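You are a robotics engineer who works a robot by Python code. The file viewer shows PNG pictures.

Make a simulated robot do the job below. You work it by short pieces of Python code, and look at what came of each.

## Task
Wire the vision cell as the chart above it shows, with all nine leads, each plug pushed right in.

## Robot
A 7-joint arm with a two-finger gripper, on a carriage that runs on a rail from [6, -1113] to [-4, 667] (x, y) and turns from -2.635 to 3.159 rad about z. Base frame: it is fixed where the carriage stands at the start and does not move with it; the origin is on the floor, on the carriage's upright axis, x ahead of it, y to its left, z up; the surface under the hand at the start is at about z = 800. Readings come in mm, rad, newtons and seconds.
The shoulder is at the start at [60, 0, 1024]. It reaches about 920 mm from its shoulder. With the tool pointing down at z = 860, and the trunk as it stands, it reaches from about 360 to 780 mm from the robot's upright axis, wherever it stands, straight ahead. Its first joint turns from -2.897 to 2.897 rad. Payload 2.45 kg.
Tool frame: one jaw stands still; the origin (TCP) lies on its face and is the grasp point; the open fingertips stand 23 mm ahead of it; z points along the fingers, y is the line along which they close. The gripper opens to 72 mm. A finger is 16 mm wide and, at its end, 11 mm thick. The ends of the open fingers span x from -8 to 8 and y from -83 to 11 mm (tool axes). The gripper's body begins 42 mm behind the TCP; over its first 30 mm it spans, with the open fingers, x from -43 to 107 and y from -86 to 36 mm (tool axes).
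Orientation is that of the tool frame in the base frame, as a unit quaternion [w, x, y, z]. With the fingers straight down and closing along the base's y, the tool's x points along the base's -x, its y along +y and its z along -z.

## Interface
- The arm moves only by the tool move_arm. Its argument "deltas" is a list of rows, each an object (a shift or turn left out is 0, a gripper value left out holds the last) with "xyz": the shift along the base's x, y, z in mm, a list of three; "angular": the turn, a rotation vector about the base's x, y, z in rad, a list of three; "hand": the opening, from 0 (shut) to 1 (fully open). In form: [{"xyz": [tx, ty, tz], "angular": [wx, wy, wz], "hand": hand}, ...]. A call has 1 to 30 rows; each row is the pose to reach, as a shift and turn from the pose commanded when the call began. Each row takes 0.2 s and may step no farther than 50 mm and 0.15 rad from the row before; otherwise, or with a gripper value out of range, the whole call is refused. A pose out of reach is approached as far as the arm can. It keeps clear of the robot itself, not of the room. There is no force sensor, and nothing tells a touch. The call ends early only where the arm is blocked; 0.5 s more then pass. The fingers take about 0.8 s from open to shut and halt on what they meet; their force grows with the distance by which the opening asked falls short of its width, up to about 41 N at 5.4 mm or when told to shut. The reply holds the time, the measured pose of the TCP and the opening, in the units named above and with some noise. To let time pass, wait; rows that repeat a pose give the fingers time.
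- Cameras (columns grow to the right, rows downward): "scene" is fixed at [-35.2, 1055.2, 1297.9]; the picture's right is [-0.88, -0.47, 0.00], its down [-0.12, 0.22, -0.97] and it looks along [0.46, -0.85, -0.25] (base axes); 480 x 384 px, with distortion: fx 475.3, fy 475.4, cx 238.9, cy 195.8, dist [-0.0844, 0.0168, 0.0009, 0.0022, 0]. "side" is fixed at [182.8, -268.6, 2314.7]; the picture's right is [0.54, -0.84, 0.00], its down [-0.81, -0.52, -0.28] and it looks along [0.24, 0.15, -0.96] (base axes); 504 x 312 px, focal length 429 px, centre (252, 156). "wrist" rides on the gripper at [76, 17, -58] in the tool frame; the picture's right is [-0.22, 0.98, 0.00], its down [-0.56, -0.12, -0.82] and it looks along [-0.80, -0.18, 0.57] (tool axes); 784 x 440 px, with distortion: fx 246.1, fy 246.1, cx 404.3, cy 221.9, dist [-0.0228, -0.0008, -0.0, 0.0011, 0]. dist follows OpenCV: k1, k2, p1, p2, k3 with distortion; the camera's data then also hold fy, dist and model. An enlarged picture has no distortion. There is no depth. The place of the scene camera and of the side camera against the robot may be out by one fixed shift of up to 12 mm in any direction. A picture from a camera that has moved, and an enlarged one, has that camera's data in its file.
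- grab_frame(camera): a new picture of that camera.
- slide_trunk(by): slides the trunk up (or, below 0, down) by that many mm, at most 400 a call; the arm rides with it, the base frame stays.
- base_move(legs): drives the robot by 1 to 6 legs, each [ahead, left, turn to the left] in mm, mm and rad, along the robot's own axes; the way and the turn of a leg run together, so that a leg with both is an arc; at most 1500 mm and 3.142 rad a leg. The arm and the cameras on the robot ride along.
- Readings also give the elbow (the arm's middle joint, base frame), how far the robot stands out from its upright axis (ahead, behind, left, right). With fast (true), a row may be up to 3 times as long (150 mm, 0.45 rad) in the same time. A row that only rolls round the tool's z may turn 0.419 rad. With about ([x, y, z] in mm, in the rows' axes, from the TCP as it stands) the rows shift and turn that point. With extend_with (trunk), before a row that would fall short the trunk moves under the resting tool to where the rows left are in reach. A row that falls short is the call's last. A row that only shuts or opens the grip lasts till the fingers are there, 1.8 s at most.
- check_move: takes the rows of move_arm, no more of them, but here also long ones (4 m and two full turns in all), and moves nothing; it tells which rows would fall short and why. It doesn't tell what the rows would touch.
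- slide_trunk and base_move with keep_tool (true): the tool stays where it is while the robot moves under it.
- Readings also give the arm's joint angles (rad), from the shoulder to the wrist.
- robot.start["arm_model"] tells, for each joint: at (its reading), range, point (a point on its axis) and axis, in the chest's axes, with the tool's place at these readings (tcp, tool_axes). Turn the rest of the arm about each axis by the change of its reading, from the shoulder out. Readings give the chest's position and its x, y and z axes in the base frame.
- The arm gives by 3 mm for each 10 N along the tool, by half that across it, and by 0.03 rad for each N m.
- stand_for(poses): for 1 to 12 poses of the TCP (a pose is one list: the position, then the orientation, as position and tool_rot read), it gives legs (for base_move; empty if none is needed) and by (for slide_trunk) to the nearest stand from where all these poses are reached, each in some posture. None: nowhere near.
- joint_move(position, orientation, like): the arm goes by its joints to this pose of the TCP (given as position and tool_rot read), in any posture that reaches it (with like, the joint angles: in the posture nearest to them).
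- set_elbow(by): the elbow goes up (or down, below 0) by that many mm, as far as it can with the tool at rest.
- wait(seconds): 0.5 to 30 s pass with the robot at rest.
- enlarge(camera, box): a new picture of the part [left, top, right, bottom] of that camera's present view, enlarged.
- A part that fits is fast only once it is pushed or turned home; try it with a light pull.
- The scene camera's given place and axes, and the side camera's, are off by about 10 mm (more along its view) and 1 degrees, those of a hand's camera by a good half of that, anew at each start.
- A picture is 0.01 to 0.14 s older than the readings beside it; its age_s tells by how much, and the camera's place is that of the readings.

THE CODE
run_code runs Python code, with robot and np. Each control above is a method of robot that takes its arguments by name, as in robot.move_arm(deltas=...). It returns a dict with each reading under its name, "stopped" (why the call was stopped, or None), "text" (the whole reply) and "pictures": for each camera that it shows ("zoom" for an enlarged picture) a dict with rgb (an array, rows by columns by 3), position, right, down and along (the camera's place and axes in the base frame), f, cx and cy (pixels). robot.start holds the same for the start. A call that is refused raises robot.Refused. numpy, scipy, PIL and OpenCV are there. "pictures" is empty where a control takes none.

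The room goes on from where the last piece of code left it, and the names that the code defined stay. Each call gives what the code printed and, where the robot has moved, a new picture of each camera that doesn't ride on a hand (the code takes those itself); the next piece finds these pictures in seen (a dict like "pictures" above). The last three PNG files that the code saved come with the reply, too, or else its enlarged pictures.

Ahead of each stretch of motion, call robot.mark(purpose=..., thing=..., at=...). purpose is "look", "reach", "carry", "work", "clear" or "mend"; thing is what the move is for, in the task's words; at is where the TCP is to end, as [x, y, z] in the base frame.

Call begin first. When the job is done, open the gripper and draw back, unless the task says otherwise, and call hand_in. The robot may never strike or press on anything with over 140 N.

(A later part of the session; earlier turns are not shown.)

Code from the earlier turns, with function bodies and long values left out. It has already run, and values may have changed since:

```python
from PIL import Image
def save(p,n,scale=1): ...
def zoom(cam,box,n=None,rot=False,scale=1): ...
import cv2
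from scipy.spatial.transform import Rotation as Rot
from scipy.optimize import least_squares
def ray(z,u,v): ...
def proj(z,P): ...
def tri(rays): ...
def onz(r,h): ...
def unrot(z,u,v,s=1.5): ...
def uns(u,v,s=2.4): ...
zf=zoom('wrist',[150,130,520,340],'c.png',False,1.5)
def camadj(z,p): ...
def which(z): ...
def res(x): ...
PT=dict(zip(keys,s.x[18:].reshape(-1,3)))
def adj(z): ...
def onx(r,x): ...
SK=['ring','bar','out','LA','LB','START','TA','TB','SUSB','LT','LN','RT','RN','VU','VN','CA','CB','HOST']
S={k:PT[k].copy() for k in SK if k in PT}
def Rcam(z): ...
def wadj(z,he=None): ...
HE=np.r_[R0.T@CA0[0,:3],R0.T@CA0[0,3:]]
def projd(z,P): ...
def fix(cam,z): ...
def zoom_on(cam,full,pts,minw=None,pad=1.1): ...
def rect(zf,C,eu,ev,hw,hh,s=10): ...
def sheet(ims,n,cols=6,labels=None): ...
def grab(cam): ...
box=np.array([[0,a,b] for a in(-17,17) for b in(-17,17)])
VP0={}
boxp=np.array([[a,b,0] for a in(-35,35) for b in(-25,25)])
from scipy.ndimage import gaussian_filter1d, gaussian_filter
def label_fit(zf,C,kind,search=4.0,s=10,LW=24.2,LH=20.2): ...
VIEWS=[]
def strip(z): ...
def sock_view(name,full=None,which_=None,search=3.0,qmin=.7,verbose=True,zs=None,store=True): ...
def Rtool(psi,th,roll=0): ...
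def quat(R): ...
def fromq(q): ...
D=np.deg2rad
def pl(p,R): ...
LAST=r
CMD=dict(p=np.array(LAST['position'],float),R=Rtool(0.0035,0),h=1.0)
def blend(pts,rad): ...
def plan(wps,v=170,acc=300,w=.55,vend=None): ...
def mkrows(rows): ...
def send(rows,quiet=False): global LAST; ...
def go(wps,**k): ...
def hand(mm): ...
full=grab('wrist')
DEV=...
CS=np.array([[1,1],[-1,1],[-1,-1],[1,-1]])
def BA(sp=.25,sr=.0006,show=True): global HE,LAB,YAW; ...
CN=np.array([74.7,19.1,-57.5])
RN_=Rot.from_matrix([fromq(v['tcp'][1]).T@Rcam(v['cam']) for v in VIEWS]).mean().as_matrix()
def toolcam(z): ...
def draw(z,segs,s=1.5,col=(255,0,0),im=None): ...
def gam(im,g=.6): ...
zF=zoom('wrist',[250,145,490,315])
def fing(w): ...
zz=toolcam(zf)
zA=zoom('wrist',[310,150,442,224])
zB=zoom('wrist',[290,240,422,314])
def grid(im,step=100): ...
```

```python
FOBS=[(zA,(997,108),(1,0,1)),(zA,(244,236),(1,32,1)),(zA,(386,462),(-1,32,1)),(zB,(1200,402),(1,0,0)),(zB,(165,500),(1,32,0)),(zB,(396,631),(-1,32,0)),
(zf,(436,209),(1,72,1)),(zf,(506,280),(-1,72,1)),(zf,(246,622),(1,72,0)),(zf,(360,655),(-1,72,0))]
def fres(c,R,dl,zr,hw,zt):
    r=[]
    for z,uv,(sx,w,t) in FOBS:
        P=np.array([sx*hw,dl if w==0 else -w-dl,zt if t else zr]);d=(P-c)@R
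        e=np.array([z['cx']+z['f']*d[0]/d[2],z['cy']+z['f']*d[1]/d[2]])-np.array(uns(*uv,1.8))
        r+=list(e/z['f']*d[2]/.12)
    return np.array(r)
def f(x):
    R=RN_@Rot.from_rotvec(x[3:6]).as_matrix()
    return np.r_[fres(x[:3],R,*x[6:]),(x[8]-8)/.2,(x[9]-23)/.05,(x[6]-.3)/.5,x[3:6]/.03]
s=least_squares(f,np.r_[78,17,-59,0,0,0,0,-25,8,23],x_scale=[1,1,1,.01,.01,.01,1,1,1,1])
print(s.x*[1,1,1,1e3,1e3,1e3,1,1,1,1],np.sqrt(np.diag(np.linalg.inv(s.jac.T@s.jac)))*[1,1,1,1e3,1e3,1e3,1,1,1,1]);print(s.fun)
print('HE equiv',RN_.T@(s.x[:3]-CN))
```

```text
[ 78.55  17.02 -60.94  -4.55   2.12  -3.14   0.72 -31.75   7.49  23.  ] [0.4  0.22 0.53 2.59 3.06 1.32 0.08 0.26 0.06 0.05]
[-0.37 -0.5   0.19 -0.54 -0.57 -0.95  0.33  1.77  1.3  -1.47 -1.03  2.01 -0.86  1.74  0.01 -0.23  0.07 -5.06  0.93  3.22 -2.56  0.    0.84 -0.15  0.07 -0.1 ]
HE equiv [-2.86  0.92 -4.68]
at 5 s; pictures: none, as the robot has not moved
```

```python
TCc=np.array([78.55,17.02,-60.94]);FP=np.array([.7,-31.7,7.5,23.])
def BA(sp=.25,sr=.0006,show=True):
    global HE,YAW,TCc,FP,LAB
    nv=len(VIEWS)
    def unpack(x): return x[:6],x[6],x[7],x[8],x[9:27],x[27:35],x[35:37],x[37:40],x[40:44],x[44:].reshape(nv,6)
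    def socks(x):
        he,x0,yaw,z0,ys,dx,L,tc,fp,pv=unpack(x)
        return {k:np.array([x0-yaw*ys[i]+dx[DEV[k]],ys[i],z0]) for i,k in enumerate(SK)}
    pre=[]
    for v in VIEWS:
        ks=list(v['obs']);zs=[v['obs'][k][0] for k in ks]
        pre.append((np.array([SK.index(k) for k in ks]),np.array([z['f'] for z in zs]),np.array([[z['cx'],z['cy']] for z in zs]),np.array([v['obs'][k][1] for k in ks]),Rcam(v['cam']),v['cam']['position']))
    def f(x):
        he,x0,yaw,z0,ys,dx,L,tc,fp,pv=unpack(x);SS=np.array(list(socks(x).values()));r=[]
        off=np.stack([-yaw*CS[:,0]*L[0]/2,CS[:,0]*L[0]/2,CS[:,1]*L[1]/2],1);Rh=Rot.from_rotvec(he[3:]).as_matrix();Rp=Rot.from_rotvec(pv[:,3:]).as_matrix()
        for (ii,ff,cc,uv,Rc,pc),pp,Rpp in zip(pre,pv,Rp):
            R=Rpp@Rc@Rh;o=pc+Rc@he[:3]+pp[:3]
            d=(SS[ii][:,None]+off-o)@R;n=d[...,:2]/d[...,2:]
            e=cc[:,None]+ff[:,None,None]*n-uv
            sg=np.hypot(.25,0.025*ff/d[...,2].mean(1))*(1+(n**2).sum(2).mean(1)*.5)
            m=e.mean(1);r+=[(m/sg[:,None]).ravel(),((e-m[:,None])/sg[:,None,None]/3).ravel()]
        r+=[he[:3]/4,he[3:]/.01,dx/.1,(pv[:,:3]/sp).ravel(),(pv[:,3:]/sr).ravel()]
        r+=[fres(tc,RN_@Rh,*fp)/2,[(fp[2]-8)/.3,(fp[3]-23)/.05,(fp[0]-.3)/.5],(CN+RN_@he[:3]-tc)/1.5]
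        return np.concatenate(r)
    x0=np.r_[HE,np.mean([S[k][0] for k in SK]),YAW,S['VN'][2],[S[k][1] for k in SK],np.zeros(8),24.2,20.2,TCc,FP,np.zeros(6*nv)]
    sc=np.r_[1,1,1,.002,.002,.002,1,.002,1,np.ones(35),np.tile([1,1,1,.002,.002,.002],nv)]
    s=least_squares(f,x0,x_scale=sc,loss='soft_l1',f_scale=2)
    he,x0,yaw,z0,ys,dx,L,tc,fp,pv=unpack(s.x);sd=np.sqrt(np.diag(np.linalg.inv(s.jac.T@s.jac)))
    HE=he.copy();YAW=yaw;S.update(socks(s.x));TCc=tc.copy();FP=fp.copy();LAB=L.copy()
    for v,pp in zip(VIEWS,pv): v['pp']=pp.copy()
    if show:
        print('rms',np.sqrt(np.mean(s.fun**2)),'HE',he*[1,1,1,1e3,1e3,1e3],'sd',sd[:6]*[1,1,1,1e3,1e3,1e3]);print('x0,yaw,z0',x0,yaw*1e3,z0,'sd',sd[6:9]*[1,1e3,1],'L',L,'TC',tc,fp);print('ys',ys)
        for v,pp in list(zip(VIEWS,pv))[-8:]: print(v['name'],pp*[1,1,1,1e3,1e3,1e3])
BA()
def RTC(): return RN_@Rot.from_rotvec(HE[3:]).as_matrix()
def toolcam(z):
    o=dict(z);o['position']=TCc.copy();o['right'],o['down'],o['along']=RTC().T;return o
def wcam(z,pp=None):
    c=wadj(z)
    return c if pp is None else camadj(c,pp)
def toolpose(z,pp=None):
    c=wcam(z,pp);R=Rcam(c)@RTC().T;return c['position']-R@TCc,R
p,R=toolpose(full,VIEWS[-1]['pp']);print('tool',p,Rot.from_matrix(R@CMD['R'].T).as_rotvec()*1e3,LAST['position'])
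# table height from the foot edges of the devices
zt=zoom('wrist',[370,30,590,160]);c=wcam(zt,VIEWS[-1]['pp'])
ims=[]
for k in('VU','RN','LN','CB'):
    z=zoom_on('wrist',full,S[k]+box+[0,0,-20]);ims.append(gam(rect(wcam(z,VIEWS[-1]['pp']),S[k]+[0,0,-20],(0,-1,0),(0,0,-1),15,20,10),.5))
    pr=ims[-1][:,100:200].astype(float).mean((1,2));g=np.gradient(gaussian_filter1d(pr,1.5));j=np.argmax(np.abs(g[250:370]))+250;print(k,'foot below socket',j/10)
sheet(ims,'a.png',4)
zb=zoom_on('wrist',full,PT['b2a']+[-8,2,3]+boxp*.8);Image.fromarray(grid(cv2.resize(gam(zb['rgb'],.7),None,fx=1.8,fy=1.8,interpolation=cv2.INTER_CUBIC))).save('b.png')
zb2=zoom_on('wrist',full,PT['b2b']+[-8,2,3]+boxp*.8);Image.fromarray(grid(cv2.resize(gam(zb2['rgb'],.7),None,fx=1.8,fy=1.8,interpolation=cv2.INTER_CUBIC))).save('c.png')
```

```text
rms 0.3141564059989684 HE [-2.93  0.08 -5.67 -6.45  3.63 -6.01] sd [1.41 1.25 1.26 1.69 1.04 0.74]
x0,yaw,z0 681.13451063119 7.13247677492665 831.9040869641891 sd [1.31 1.36 1.28] L [24.19 20.18] TC [ 78.93  16.98 -60.77] [  0.73 -31.69   7.57  23.  ]
ys [ 305.48  217.31  141.16   72.14   34.19   -3.9   -41.93  -79.9  -117.94 -183.11 -221.09 -285.12 -323.09 -396.05 -434.06 -510.08 -548.09 -585.95]
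start [-0.23  0.04  0.18 -0.1  -0.02  0.19]
base1 [ 0.22  0.26 -0.15 -0.09 -0.07 -0.05]
mid1 [ 0.01 -0.32 -0.03  0.12  0.08 -0.03]
tool [ 587.3  -456.53  915.26] [ 1.51 -0.78 -1.72] [588.0, -457.0, 915.8]
VU foot below socket 31.5
RN foot below socket 31.4
LN foot below socket 31.4
CB foot below socket 31.3
at 5 s; pictures: a.png, b.png, c.png
```

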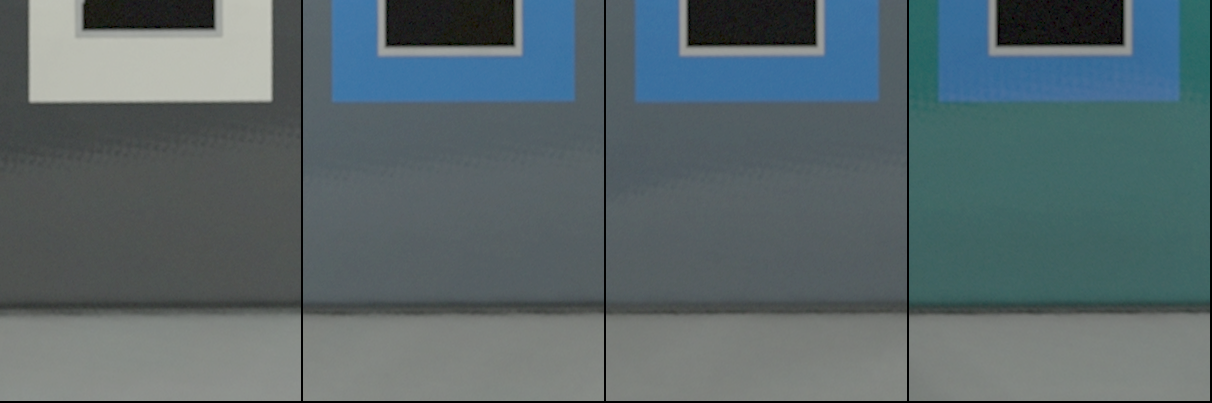

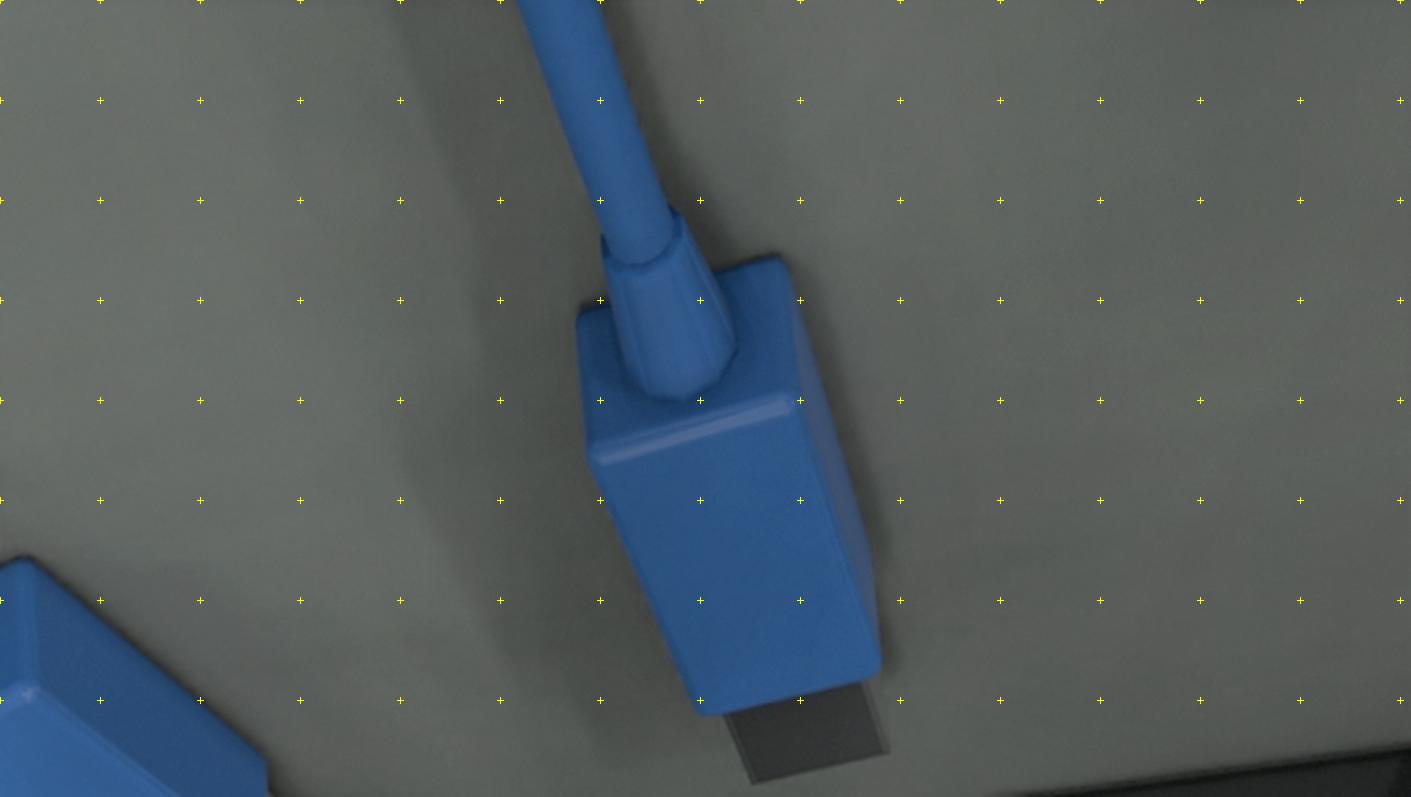

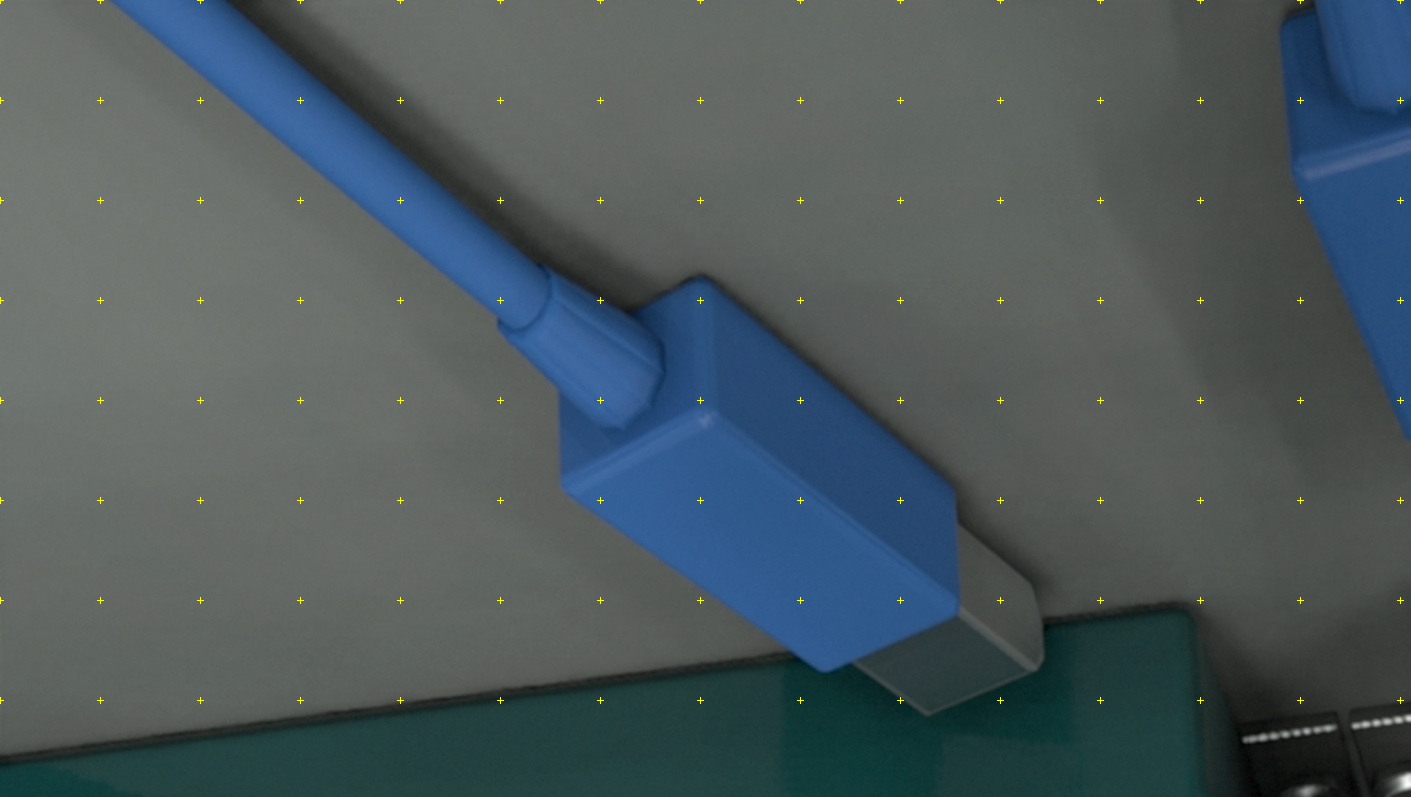

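```python
from scipy.spatial import ConvexHull
def TZ(): return S['VN'][2]-32.0
pp=VIEWS[-1]['pp']
cb={(-1,1,-1,0):(786,254),(-1,-1,-1,0):(574,311),(-1,-1,1,0):(590,462),(-1,1,1,0):(797,402),(1,-1,1,0):(700,719),(1,1,1,0):(884,673),(1,-1,1,1):(752,784),(1,1,1,1):(890,752)}
cc={(-1,1,-1,0):(703,271),(-1,1,1,0):(710,416),(-1,-1,1,0):(560,488),(1,-1,1,0):(824,675),(1,1,1,0):(960,610),(1,1,-1,0):(955,487),(1,-1,1,1):(927,716),(1,1,1,1):(1045,667),(1,1,-1,1):(1040,590)}
def f(x):
    L,W,H,Ln,Wn,Hn=x[:6];r=[]
    for z,c,q in((zb,cb,x[6:9]),(zb2,cc,x[9:12])):
        R=Rot.from_euler('z',q[2]).as_matrix()
        for (a,b,h,n),uv in c.items():
            P=np.array([L/2+Ln,b*Wn/2,h*Hn/2]) if n else np.array([a*L/2,b*W/2,h*H/2])
            r+=list(proj(wcam(z,pp),R@P+[q[0],q[1],TZ()+H/2])-uns(*uv,1.8))
    return np.array(r)
s=least_squares(f,[27,14,12,12,11,8,635,-457,.1,652,-513,.4]);print(s.x,np.rad2deg(s.x[[8,11]]),np.sqrt(np.mean(s.fun**2)))
```

```text
[  27.15   14.51   11.35   11.99   12.15    7.15  640.16 -457.68    0.15  657.39 -512.4     0.39] [ 8.58 22.31] 1.0558599610404948
at 5 s; pictures: none, as the robot has not moved
```

```python
from scipy.ndimage import map_coordinates
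_sp=np.array([[np.cos(a)*np.cos(b),np.sin(a)*np.cos(b),np.sin(b)] for a in np.linspace(0,np.pi/2,4) for b in np.linspace(0,np.pi/2,4)[:-1]]+[[0,0,1]])
def rbox(x0,x1,W,H,r):
    c=np.array([(x0+x1)/2,0,0]);h=np.array([(x1-x0)/2,W/2,H/2])-r
    return np.concatenate([c+(h+r*_sp)*[a,b,d] for a in(-1,1) for b in(-1,1) for d in(-1,1)])
_t=np.linspace(0,2*np.pi,40,endpoint=False)
def lathe(prof): return np.concatenate([np.stack([np.full(40,x),r*np.cos(_t),r*np.sin(_t)],1) for x,r in prof])
DIM={'b':dict(L=27.5,W=14.7,H=11.6,Ln=12.,Wn=11.7,Hn=7.8,r=1.),'w':dict(L=28.,W=17.,H=10.,Ln=12.,Wn=12.,Hn=4.5,r=1.),
     'y':dict(L=28.,W=11.,H=11.,Ln=14.,Wn=3.5,Hn=3.5,r=.8),'r':dict(L=30.,W=12.,H=12.,Ln=10.,Wn=5.5,Hn=5.5,r=.8)}
def parts(kind,d=None):
    d=d or DIM[kind];L,W,H,r=d['L'],d['W'],d['H'],d['r']
    if kind in 'bw': body=rbox(-L/2,L/2,W,H,r);nose=rbox(L/2,L/2+d['Ln'],d['Wn'],d['Hn'],.3)
    else:
        body=lathe([(-L/2,W/2-r),(-L/2+.3*r,W/2-.3*r),(-L/2+r,W/2),(L/2-r,W/2),(L/2-.3*r,W/2-.3*r),(L/2,W/2-r)]);nose=lathe([(L/2,d['Wn']/2),(L/2+d['Ln']-1,d['Wn']/2),(L/2+d['Ln'],d['Wn']/2-.7)])
    rel=lathe([(-L/2,4.6),(-L/2-12,3.6),(-L/2-24,4.)])
    return body,nose,rel
def feat(rgb,kind):
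    im=gaussian_filter(rgb.astype(float),(1,1,0));R,G,B=im[...,0],im[...,1],im[...,2];s=R+G+B+25
    return {'b':(B-R)/s*3-np.clip(G-B,0,None)/s*6,'r':(R-G)/s*2,'y':(.5*(R+G)-B)/s*2.6,'w':s/400}[kind]
def inhull(h,uv,m=0): return (uv@h.equations[:,:2].T+h.equations[:,2]<m).all(1)
def contour(c,Pw,N=140):
    uv=proj(c,Pw);h=ConvexHull(uv);v=h.vertices;v2=np.roll(v,-1);l=np.linalg.norm(uv[v2]-uv[v],axis=1);s=np.r_[0,np.cumsum(l)]
    q=(np.arange(N)+.5)/N*s[-1];i=np.searchsorted(s,q)-1;t=((q-s[i])/l[i])[:,None]
    d=(uv[v2]-uv[v])[i]/l[i][:,None];n=np.stack([d[:,1],-d[:,0]],1)
    return v[i],v2[i],t,n,h
def fingers_w(tp,w):
    p,R=tp;o=[]
    for y0,y1 in((-.2,12),(-w-12,-w+.2)):
        o.append(np.array([[x,y,z] for x in(-8.2,8.2) for y in(y0,y1) for z in(-35,23.5)])@R.T+p)
    return o
def edgefit(views,kind,x0,pose,prior=None,scale=None,radii=(2.5,1.5,.8,.5),gmin=.12,ret=False):
    """views: list of (camera with rgb, occluders); pose(x)->(centre,R,dims)"""
    x=np.array(x0,float);F=[feat(c['rgb'],kind) for c,_ in views]
    for rad in radii:
        C,R,d=pose(x);body,nose,rel=parts(kind,d);M=[]
        for (c,occ),Fi in zip(views,F):
            Pw=body@R.T+C;a,b,t,n,h=contour(c,Pw);uv=proj(c,Pw[a]*(1-t)+Pw[b]*t);k=c['f']/((C-c['position'])@c['along'])
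            ok=~inhull(ConvexHull(proj(c,rel@R.T+C)),uv,.3*k)
            for o in occ:
                if (((o-c['position'])@c['along'])>5).all(): ok&=~inhull(ConvexHull(proj(c,o)),uv,.4*k)
            rp=max(3,rad*k);ss=np.arange(-np.ceil(rp)-2,np.ceil(rp)+2.1,.5);Q=uv[:,None]+n[:,None]*ss[None,:,None]
            Hh,Ww=Fi.shape;ok&=((Q>1)&(Q<[Ww-2,Hh-2])).all((1,2))
            pr=map_coordinates(Fi,[Q[...,1],Q[...,0]],order=1);g=np.zeros_like(pr);g[:,4:-4]=pr[:,:-8]-pr[:,8:]
            j=g.argmax(1);gm=g.max(1);w=np.clip(g-.6*gm[:,None],0,None)*(np.abs(ss[None]-ss[j][:,None])<4)
            e=(w*ss).sum(1)/np.maximum(w.sum(1),1e-9);ok&=gm>gmin
            M.append((c,a[ok],b[ok],t[ok],n[ok],(uv+n*e[:,None])[ok],k,np.hypot(.06,.5/k)))
        def f(x):
            C,R,d=pose(x);Pw=parts(kind,d)[0]@R.T+C
            r=[((proj(c,Pw[a]*(1-t)+Pw[b]*t)-m)*n).sum(1)/k/sg for c,a,b,t,n,m,k,sg in M]
            if prior is not None: r.append(np.atleast_1d(prior(x)))
            return np.concatenate(r)
        s=least_squares(f,x,x_scale=scale if scale is not None else 1.,loss='cauchy',f_scale=max(1,rad*2));x=s.x
    n=sum(len(m[1]) for m in M);inl=(np.abs(s.fun[:n])<2.5)
    info=dict(n=n,inl=int(inl.sum()),rms=float(np.sqrt(np.mean(s.fun[:n][inl]**2))) if inl.any() else 9,M=M,sd=np.sqrt(np.diag(np.linalg.pinv(s.jac.T@s.jac)))*2.5)
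    return x,info
def overlay(c,kind,C,R,M=None,s=1.,extra=(),flip=True,g=.7,d=None):
    im=cv2.resize(gam(c['rgb'],g),None,fx=s,fy=s,interpolation=cv2.INTER_CUBIC);body,nose,rel=parts(kind,d)
    for P,col in((body,(255,0,255)),(nose,(0,255,0))):
        Pw=P@R.T+C;v=ConvexHull(proj(c,Pw)).vertices;draw(c,[Pw[np.r_[v,v[0]]]],s,col,im)
    draw(c,extra,s,(255,128,0),im)
    if M is not None:
        for m in M[5]: cv2.circle(im,tuple(np.round(((m+.5)*s-.5)*16).astype(int)),16,(255,255,255),-1,cv2.LINE_AA,4)
    return im[::-1,::-1] if flip else im
def Rplug(yaw,pitch=0,roll=0): return Rot.from_euler('ZYX',[yaw,-pitch,roll]).as_matrix()
for nm,zz,z0_,x0 in(('b2a',zb,VP0['b2a'],[640.2,-457.7,.15]),('b2b',zb2,VP0['b2b'],[657.4,-512.4,.39])):
    vs=[(wcam(zz,pp),[]),(wcam(z0_,VIEWS[0]['pp']),[])]
    def pose(x): return np.array([x[0],x[1],TZ()+x[5]/2+x[6]]),Rplug(x[2],x[7],x[8]),dict(DIM['b'],L=x[3],W=x[4],H=x[5])
    x,info=edgefit(vs,'b',x0+[27.5,14.7,11.6,0,0,0],pose,scale=[1,1,.05,1,1,1,1,.05,.05],prior=lambda x:[x[6]/.3,x[7]/.01,x[8]/.01])
    print(nm,x,np.rad2deg(x[[2,7,8]]),info['n'],info['inl'],info['rms'],info['sd'])
    C,R,d=pose(x);sheet([overlay(vs[i][0],'b',C,R,info['M'][i],d=d) for i in(0,1)],'a.png' if nm=='b2a' else 'b.png',2)
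```

```text
b2a [ 639.52 -457.69    0.15   27.76   14.93   12.08    0.24   -0.      0.  ] [ 8.8  -0.18  0.15] 245 245 0.6788354517683638 [0.23 0.03 0.01 0.4  0.09 0.23 0.24 0.02 0.01]
b2b [ 657.08 -512.34    0.4    27.72   14.84   12.01    0.02    0.01    0.  ] [22.64  0.49  0.06] 243 235 0.6011406737546802 [0.59 0.22 0.02 0.33 0.12 0.13 0.48 0.02 0.01]
at 5 s; pictures: a.png, b.png
```

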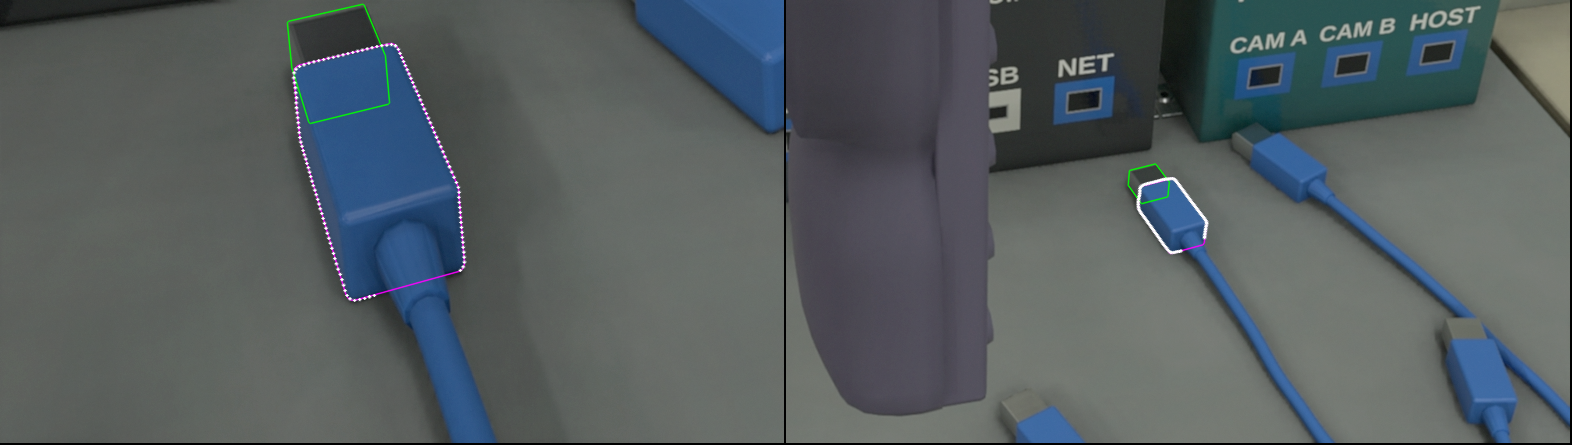

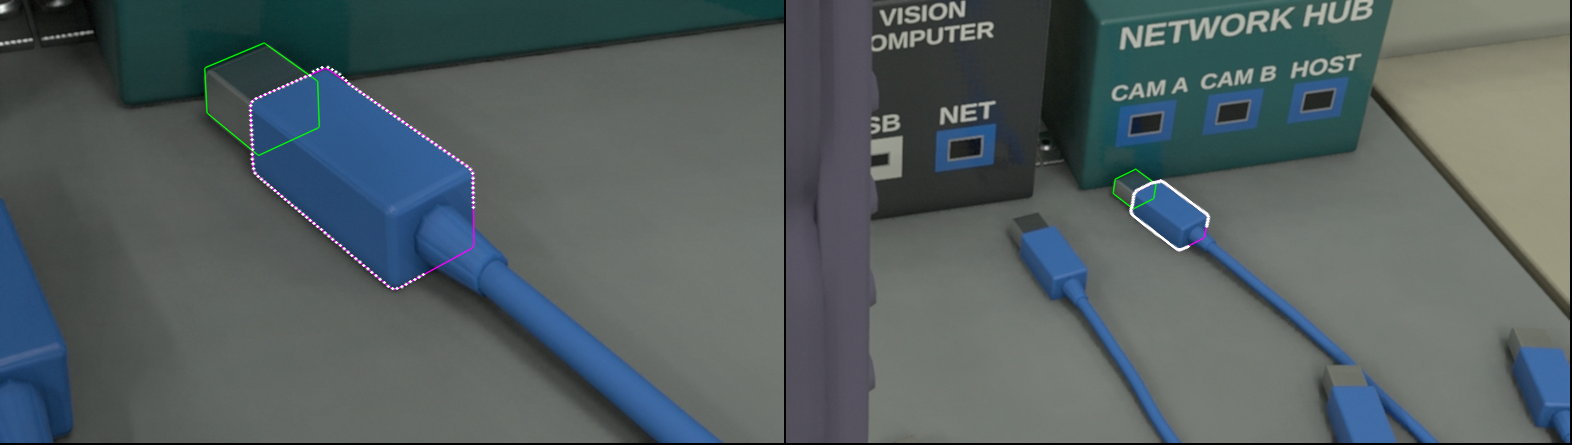

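```python
DIM['b'].update(L=27.9,W=14.9,H=12.)
def solve_view(v,sp=.3,sr=.0007):
    if not v['obs']: v['pp']=np.zeros(6);return 0
    off=np.stack([-YAW*CS[:,0]*LAB[0]/2,CS[:,0]*LAB[0]/2,CS[:,1]*LAB[1]/2],1)
    def f(pp):
        r=[]
        for k,(z,uv) in v['obs'].items():
            c=wcam(z,pp);e=proj(c,S[k]+off)-uv;d=S[k]-c['position'];w=d@c['along']
            sg=np.hypot(.25,.04*z['f']/w)*(1+.5*(d@d/w**2-1));m=e.mean(0);r+=[m/sg,(e-m).ravel()/sg/3]
        return np.concatenate(r+[pp[:3]/sp,pp[3:]/sr])
    s=least_squares(f,np.zeros(6),x_scale=[1,1,1,.002,.002,.002],loss='soft_l1',f_scale=2);v['pp']=s.x
    return np.sqrt(np.mean(s.fun**2))
OFF=dict(p=np.zeros(3),R=np.eye(3));NOW={}
def look(name,free=True,search=3,png=None):
    full=grab('wrist');v,ims,lab=sock_view(name,full,search=search,verbose=False);rms=solve_view(v)
    p,R=toolpose(full,v['pp']);NOW.update(full=full,pp=v['pp'],p=p,R=R,v=v,name=name,w=LAST['width'])
    dp=p-CMD['p'];dR=R@CMD['R'].T
    print('%s: socks %s rms %.2f pp'%(name,','.join(v['obs']),rms),v['pp']*[1,1,1,1e3,1e3,1e3],'| tool',p,'off',dp,Rot.from_matrix(dR).as_rotvec()*1e3)
    if free: OFF['p'],OFF['R']=dp,dR
    if png: Image.fromarray(cv2.resize(gam(full['rgb'],.8),None,fx=1.6,fy=1.6,interpolation=cv2.INTER_CUBIC)[::-1,::-1]).save(png)
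    return NOW
def W(p,R=None,h=None,rad=30): return (np.array(p)-OFF['p'],None if R is None else OFF['R'].T@R,h,rad)
p,R=toolpose(full,VIEWS[-1]['pp']);OFF['p']=p-CMD['p'];OFF['R']=R@CMD['R'].T
PL={'b2a':dict(kind='b',C=np.array([639.6,-457.69,TZ()+6]),yaw=D(8.8),pitch=0,roll=0),'b2b':dict(kind='b',C=np.array([657.1,-512.34,TZ()+6]),yaw=D(22.6),pitch=0,roll=0)}
def grasp_pose(k,th,back=1.5,gap=.8,clear=1.4,yaw=None):
    q=PL[k];d=DIM[q['kind']];yaw=q['yaw'] if yaw is None else yaw;R=Rtool(yaw,th);a=np.array([np.cos(q['yaw']),np.sin(q['yaw']),0])
    G=q['C']-a*back;e=(G[2]-TZ()-clear-8*np.sin(th))/np.cos(th)   # how far the tips reach past the plug's axis
    e=min(e,5.)
    return G-R@np.array([0,-d['W']/2-gap,23-e]),R
def plug_look(k,free=False,radii=(3,2,1,.5),png='b.png',s=1.3,extra_views=()):
    q=PL[k];kind=q['kind'];d=DIM[kind];R0=Rplug(q['yaw'])
    pts=q['C']+np.array([[a,b,c] for a in(-26,30) for b in(-14,14) for c in(-8,9)])@R0.T
    z=zoom_on('wrist',NOW['full'],pts);c=wcam(z,NOW['pp']);occ=fingers_w((NOW['p'],NOW['R']),NOW['w'])
    z0=TZ()+d['H']/2
    def pose(x): return np.array([x[0],x[1],z0+x[3]]),Rplug(x[2],x[4],x[5]),d
    pr=[3,.12,.12 if kind in 'bw' else .001] if free else [.15,.008,.008]
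    vs=[(c,occ)]+list(extra_views)
    x,info=edgefit(vs,kind,[q['C'][0],q['C'][1],q['yaw'],q['C'][2]-z0 if free else 0,q['pitch'] if free else 0,0],pose,prior=lambda x:x[3:]/pr,scale=[1,1,.05,1,.05,.05],radii=radii)
    C,R,_=pose(x);print(k,'C',C,'moved',C-q['C'],'ypr',np.rad2deg(x[[2,4,5]]),'n',info['n'],info['inl'],'rms %.2f'%info['rms'])
    q.update(C=C,yaw=x[2],pitch=x[4],roll=x[5],view=(c,occ))
    im=overlay(c,kind,C,R,info['M'][0],s)
    if png: Image.fromarray(np.ascontiguousarray(im)).save(png)
    return im
TH=D(25)
p,R=grasp_pose('b2a',TH);print(p)
go([W(p+[-6,0,30],R,hand(26))],v=150)
look('hover b2a',png='a.png');plug_look('b2a');plug_look('b2b',png=None);
```

```text
[ 627.81 -451.17  825.53]
t 6.3 cmd [ 624.52 -450.63  855.27] err [0.18 2.03 0.13] mrad [ 2.71 -1.26 -3.25] w 25.9 stopped None
hover b2a: socks LN,RT,RN,VU,CB,HOST rms 0.79 pp [ 0.9   1.6   0.32  0.32 -0.38  0.4 ] | tool [ 622.82 -449.48  855.26] off [-1.69  1.16 -0.01] [ 3.1   1.17 -3.25]
b2a C [ 639.73 -457.73  805.96] moved [ 0.13 -0.04  0.06] ypr [ 8.88 -0.09  0.35] n 119 119 rms 0.55
b2b C [ 657.77 -512.69  805.63] moved [ 0.67 -0.35 -0.27] ypr [22.92  0.54 -0.27] n 121 107 rms 0.60
at 6 s; pictures: scene, side, a.png, b.png
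```

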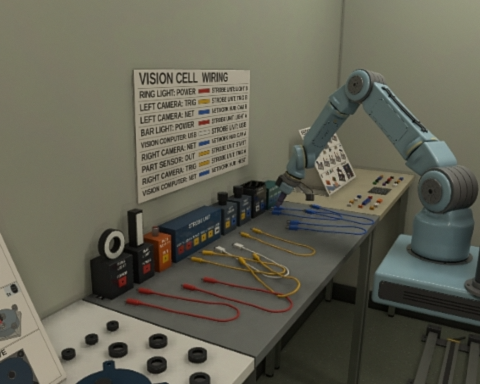

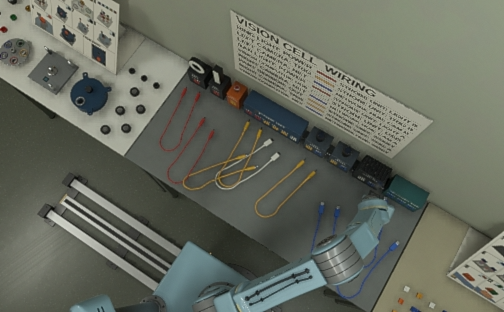

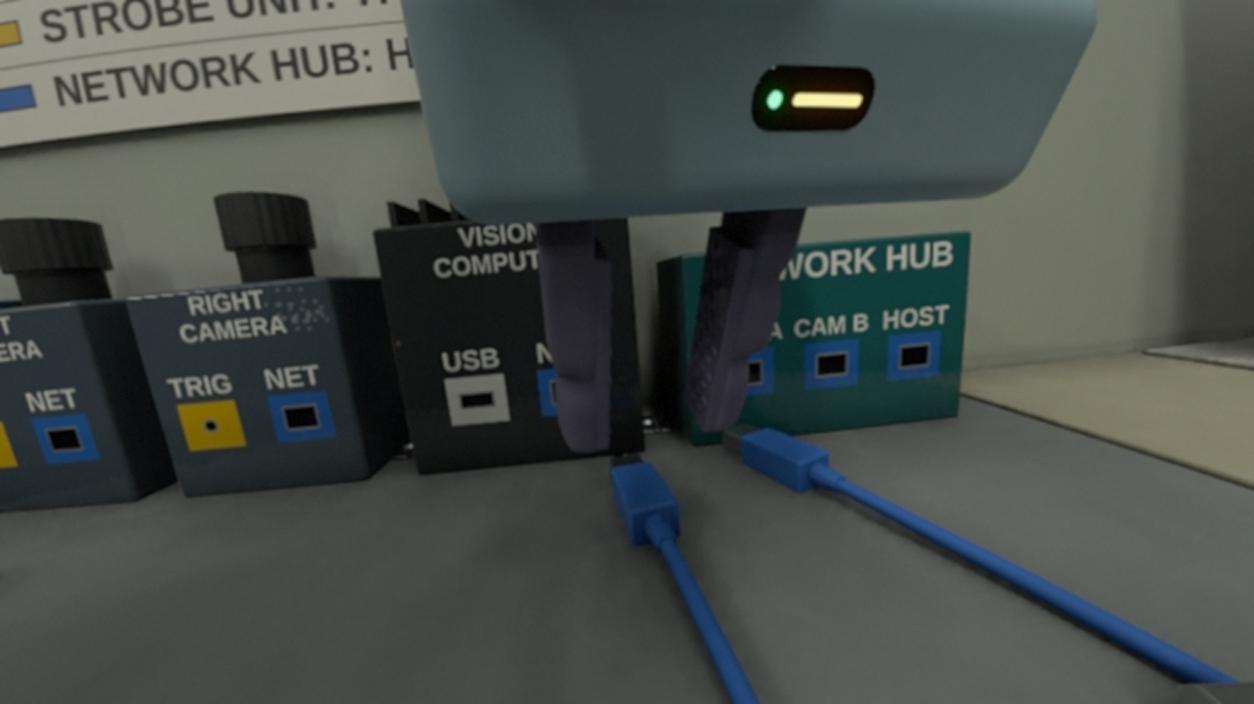

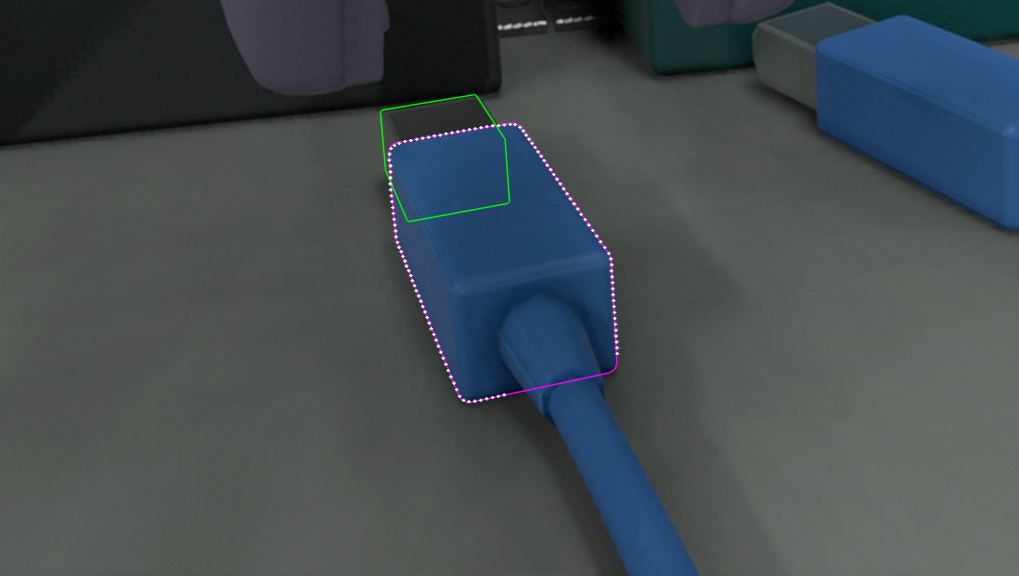

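```python
print(NOW['full']['position'],NOW['full']['age_s'])
look('hover b2a again');print(NOW['full']['position'],NOW['full']['age_s'])
VIEWS.pop(-2)
BA(sp=.7,sr=.0015)
look('hover b2a again');VIEWS.pop()
plug_look('b2a',png=None);
```

```text
[ 529.  -446.3  876. ] 0.092
hover b2a again: socks LN,RT,RN,VU,CB,HOST rms 0.79 pp [ 0.9   1.6   0.32  0.32 -0.38  0.4 ] | tool [ 622.82 -449.47  855.26] off [-1.69  1.16 -0.01] [ 3.1   1.17 -3.25]
[ 529.  -446.3  876. ] 0.092
rms 0.2859635332461518 HE [-2.62  0.48 -4.21 -6.19  1.92 -5.14] sd [1.43 1.38 1.34 1.8  1.89 1.11]
x0,yaw,z0 682.7768972385612 5.186470810368029 831.8344642655549 sd [1.7  2.2  1.53] L [24.14 20.15] TC [ 78.6   17.03 -60.57] [  0.69 -31.56   7.53  23.  ]
ys [ 303.4   215.4   139.39   70.48   32.59   -5.45  -43.42  -81.34 -119.32 -184.38 -222.33 -286.27 -324.19 -397.09 -435.04 -510.95 -548.91 -586.73]
start [-0.07 -0.07  0.18 -0.09 -0.34 -0.09]
base1 [ 0.08  0.31 -0.08  0.07 -0.14 -0.14]
mid1 [-0.4  -1.12 -0.22 -0.35  0.56 -0.01]
hover b2a again [ 0.39  0.72  0.12 -0.21 -0.27  0.32]
hover b2a again: socks LN,RT,RN,VU,CB,HOST rms 0.38 pp [ 0.41  0.69  0.14 -0.17 -0.21  0.42] | tool [ 623.49 -450.28  855.25] off [-1.03  0.36 -0.02] [ 2.61  1.33 -3.24]
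b2a C [ 640.68 -458.62  805.89] moved [ 0.96 -0.89 -0.07] ypr [ 8.76 -0.15  0.31] n 119 119 rms 0.55
at 6 s; pictures: 139_zoom.png, 140_zoom.png, 141_zoom.png
```

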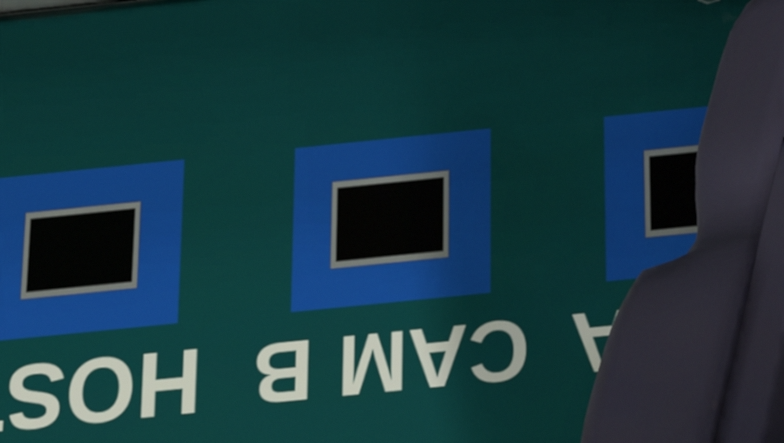

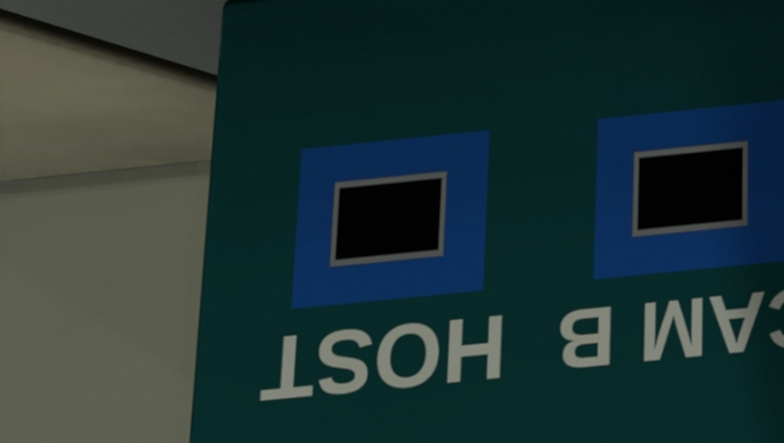

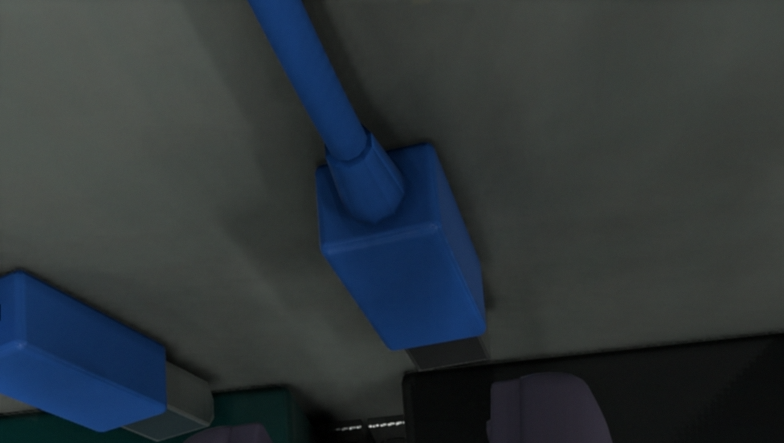

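```python
def shut(): return send([(CMD['p'].copy(),CMD['R'].copy(),0.)])
p,R=grasp_pose('b2a',TH,gap=1.5,clear=1.6);print(p)
rows=plan([W(p+[-1,0,14],R,hand(24),8),W(p,R,hand(24))],v=60,acc=120)
rows.append((rows[-1][0],rows[-1][1],0.))
print(len(rows));send(rows)
look('grip b2a',free=False,png='a.png')
def held_look(k,png='b.png',radii=(2.5,1.5,.8,.5),s=1.3,init=None):
    """pose of the held plug in the tool frame"""
    q=PL[k];kind=q['kind'];d=DIM[kind];p,R=NOW['p'],NOW['R']
    g0,Rg0=init if init is not None else (q['g'],q['Rg'])
    C0=p+R@g0;pts=C0+np.array([[a,b,c] for a in(-24,34) for b in(-16,16) for c in(-10,10)])@(R@Rg0).T
    z=zoom_on('wrist',NOW['full'],pts);c=wcam(z,NOW['pp']);occ=fingers_w((p,R),NOW['w'])
    def pose(x): return p+R@(g0+Rg0@x[:3]),R@Rg0@Rplug(x[3],x[4],x[5]),d
    def prior(x):
        Rg=Rg0@Rplug(x[3],x[4],x[5])
        return [x[0]/1.5,x[1]/1.,x[2]/1.5,Rg[1,0]/.01,x[4]/.05,Rg[1,2]/(.02 if kind in'bw' else .001)]
    x,info=edgefit([(c,occ)],kind,np.zeros(6),pose,prior=prior,scale=[1,1,1,.05,.05,.05],radii=radii)
    C,Rp,_=pose(x);q['g']=R.T@(C-p);q['Rg']=R.T@Rp;e=Rot.from_matrix(Rp).as_euler('ZYX',degrees=True)
    tip=C+Rp[:,0]*(d['L']/2+d['Ln'])
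    print(k,'held g',q['g'],'shift',x[:3],'deg',np.rad2deg(x[3:]),'n',info['n'],info['inl'],'rms %.2f'%info['rms'],'sd',info['sd'][:3],np.rad2deg(info['sd'][3:]),'\n   world C',C,'yaw,pitch(up),roll',e*[1,-1,1],'tip',tip)
    q.update(C=C,Rw=Rp,tip=tip,view=(c,occ))
    im=overlay(c,kind,C,Rp,info['M'][0],s)
    if png: Image.fromarray(np.ascontiguousarray(im)).save(png)
    return im
def init_held(k,tp=None):
    q=PL[k];p,R=tp or (NOW['p'],NOW['R']);g=R.T@(q['C']-p);g[1]=-DIM[q['kind']]['W']/2+.2
    Rp=R.T@Rplug(q['yaw'],q['pitch'],0);a=Rp[:,0].copy();a[1]=0;a/=np.linalg.norm(a);y=np.array([0,1.,0])
    q['g'],q['Rg']=g,np.stack([a,y,np.cross(a,y)],1);print('init g',g)
init_held('b2a');held_look('b2a');
```

```text
[ 628.73 -451.41  825.66]
7
t 8.5 cmd [ 629.76 -451.77  825.68] err [0.34 0.37 0.02] mrad [-1.23 -1.49  0.83] w 13.5 stopped None
grip b2a: socks RT,RN,VU,CB,HOST rms 0.44 pp [ 0.26  0.8  -0.12  0.23  0.09 -0.53] | tool [ 629.58 -452.3   826.12] off [-0.17 -0.54  0.44] [-1.7  -1.91  2.05]
init g [-0.41 -7.25 22.58]
b2a held g [-0.12 -6.8  22.16] shift [-0.44  0.45  0.26] deg [ 0.09 -0.38 -1.05] n 32 32 rms 0.60 sd [3.2  0.71 1.31] [0.87 1.99 2.61] 
   world C [ 640.08 -457.61  806.15] yaw,pitch(up),roll [ 9.16 -0.54 -1.32] tip [ 665.7  -453.48  805.9 ]
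at 9 s; pictures: scene, side, a.png, b.png
```

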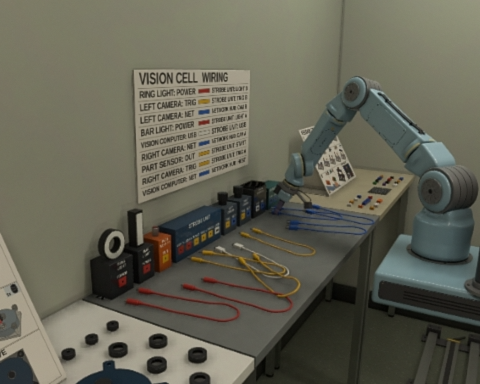

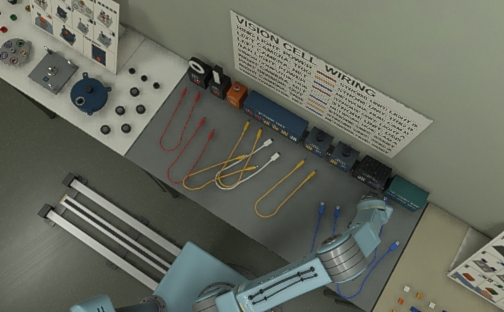

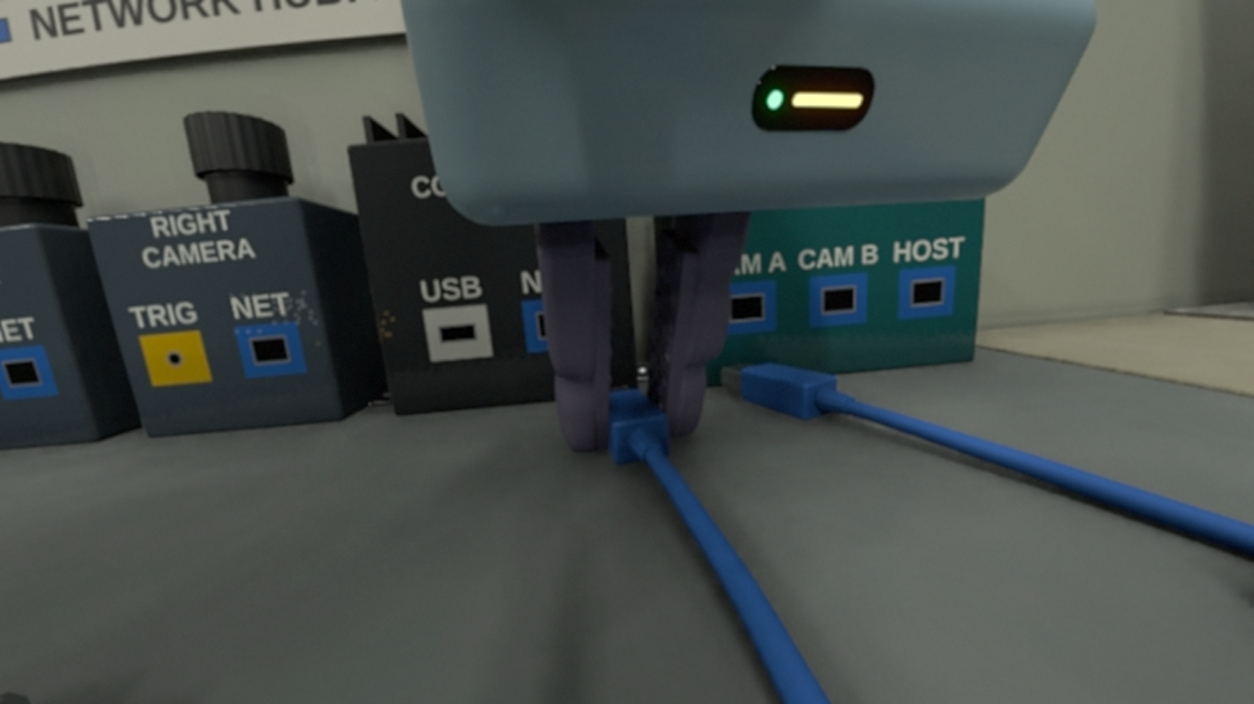

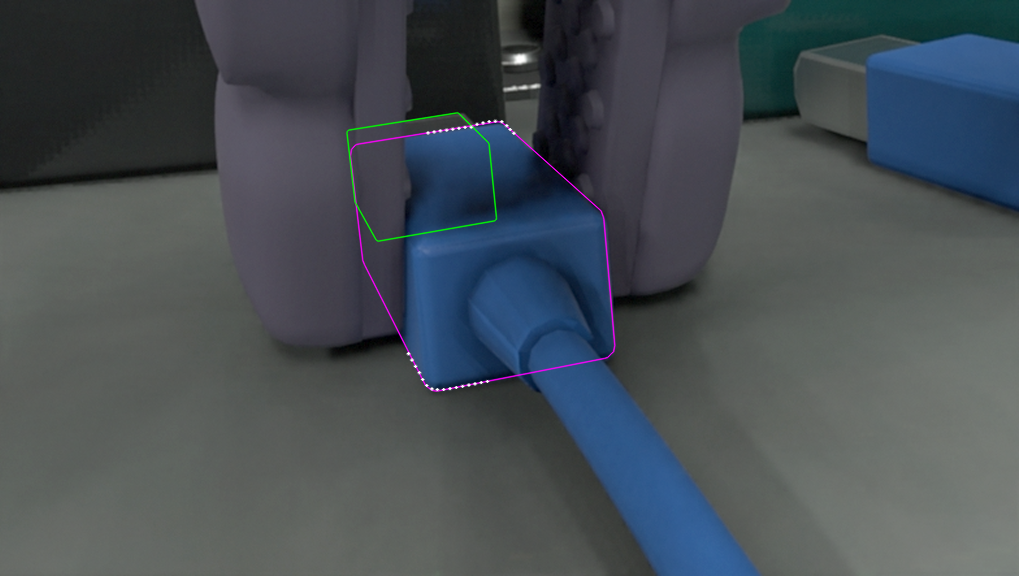

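```python
def fingers_w(tp,w):
    p,R=tp
    return [(p,R,np.array([-8,.2,-35]),np.array([8,12,23.3])),(p,R,np.array([-8,-w-12,-35]),np.array([8,-w-1.2,23.3]))]
def occluded(c,P,o):
    p,R,lo,hi=o;a=R.T@(c['position']-p);b=(P-p)@R;d=b-a
    with np.errstate(divide='ignore',invalid='ignore'): t0=(lo-a)/d;t1=(hi-a)/d
    tn=np.minimum(t0,t1).max(1);tf=np.maximum(t0,t1).min(1)
    return (tn<tf)&(tn<1.0)&(tf>0)
def edgefit(views,kind,x0,pose,prior=None,scale=None,radii=(2.5,1.5,.8,.5),gmin=.12,ret=False):
    x=np.array(x0,float);F=[feat(c['rgb'],kind) for c,_ in views]
    for rad in radii:
        C,R,d=pose(x);body,nose,rel=parts(kind,d);M=[]
        for (c,occ),Fi in zip(views,F):
            Pw=body@R.T+C;a,b,t,n,h=contour(c,Pw);P3=Pw[a]*(1-t)+Pw[b]*t;uv=proj(c,P3);k=c['f']/((C-c['position'])@c['along'])
            ok=~inhull(ConvexHull(proj(c,rel@R.T+C)),uv,.3*k)
            for o in occ: ok&=~occluded(c,P3,o)
            rp=max(3,rad*k);ss=np.arange(-np.ceil(rp)-2,np.ceil(rp)+2.1,.5);Q=uv[:,None]+n[:,None]*ss[None,:,None]
            Hh,Ww=Fi.shape;ok&=((Q>1)&(Q<[Ww-2,Hh-2])).all((1,2))
            pr=map_coordinates(Fi,[Q[...,1],Q[...,0]],order=1);g=np.zeros_like(pr);g[:,4:-4]=pr[:,:-8]-pr[:,8:]
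            j=g.argmax(1);gm=g.max(1);w=np.clip(g-.6*gm[:,None],0,None)*(np.abs(ss[None]-ss[j][:,None])<4)
            e=(w*ss).sum(1)/np.maximum(w.sum(1),1e-9);ok&=gm>gmin
            M.append((c,a[ok],b[ok],t[ok],n[ok],(uv+n*e[:,None])[ok],k,np.hypot(.06,.5/k)))
        def f(x):
            C,R,d=pose(x);Pw=parts(kind,d)[0]@R.T+C
            r=[((proj(c,Pw[a]*(1-t)+Pw[b]*t)-m)*n).sum(1)/k/sg for c,a,b,t,n,m,k,sg in M]
            if prior is not None:
                pr=np.atleast_1d(prior(x)).astype(float);fs=max(1,rad*2)
                r.append(np.sign(pr)*fs*np.sqrt(np.expm1(np.minimum((pr/fs)**2,40))))   # undo the robust loss for priors
            return np.concatenate(r)
        s=least_squares(f,x,x_scale=scale if scale is not None else 1.,loss='cauchy',f_scale=max(1,rad*2));x=s.x
    n=sum(len(m[1]) for m in M);inl=(np.abs(s.fun[:n])<2.5)
    info=dict(n=n,inl=int(inl.sum()),rms=float(np.sqrt(np.mean(s.fun[:n][inl]**2))) if inl.any() else 9,M=M,sd=np.sqrt(np.diag(np.linalg.pinv(s.jac.T@s.jac))))
    return x,info
held_look('b2a',png=None)
def NRM(): return np.array([np.cos(YAW),np.sin(YAW),0])
def ins_pose(k,sk,depth):
    """tool pose with the plug's tip `depth` mm inside socket sk (negative: in front)"""
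    q=PL[k];d=DIM[q['kind']];Rg=q['Rg']
    if q['kind'] in 'yr':
        a=Rg[:,0];y=np.array([0,1.,0])-a*a[1];y/=np.linalg.norm(y);Rg=np.stack([a,y,np.cross(a,y)],1)
    R=Rplug(YAW)@Rg.T;C=S[sk]+NRM()*(depth-d['L']/2-d['Ln'])
    return C-R@q['g'],R
p,R=ins_pose('b2a','VN',-5);print(p,Rot.from_matrix(R@Rtool(YAW,TH).T).as_rotvec(degrees=True))
robot.mark(purpose='carry',thing='blue lead to VISION COMPUTER: NET',at=list(map(float,ins_pose('b2a','VN',12)[0])))
go([(CMD['p']+[0,2,24],None,None,15),W(p+[-5,0,0],R,None,8),W(p,R)],v=70,acc=120)
look('pre VN',png='a.png');held_look('b2a');print('tip - socket',PL['b2a']['tip']-S['VN'])
```

```text
b2a held g [-0.52 -6.91 22.62] shift [ 0.55 -0.11 -0.25] deg [0.29 0.58 1.05] n 70 70 rms 0.82 sd [0.27 0.09 0.11] [0.17 0.22 0.33] 
   world C [ 640.64 -457.64  805.9 ] yaw,pitch(up),roll [ 9.46  0.03 -0.26] tip [ 666.24 -453.37  805.91]
[ 644.04 -428.27  852.09] [-0.01 -0.11 -0.4 ]
t 10.2 cmd [ 645.07 -428.62  852.11] err [-0.27  1.92  0.79] mrad [1.91 2.09 2.41] w 13.5 stopped None
pre VN: socks RT,RN,VU,CA,CB,HOST rms 0.42 pp [ 0.6   0.65 -0.31  0.14  0.15  0.58] | tool [ 643.98 -429.04  852.15] off [-1.09 -0.42  0.04] [ 0.84 -1.04  2.13]
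b2a held g [ 0.37 -6.78 21.84] shift [-1.13  0.14  0.33] deg [-0.95 -0.34  0.21] n 67 65 rms 0.87 sd [0.29 0.09 0.12] [0.19 0.2  0.33] 
   world C [ 652.99 -435.83  832.25] yaw,pitch(up),roll [-0.34 -0.2   0.11] tip [ 678.94 -435.99  832.16]
tip - socket [-6.1  -0.95  0.33]
at 10 s; pictures: scene, side, a.png, b.png
```

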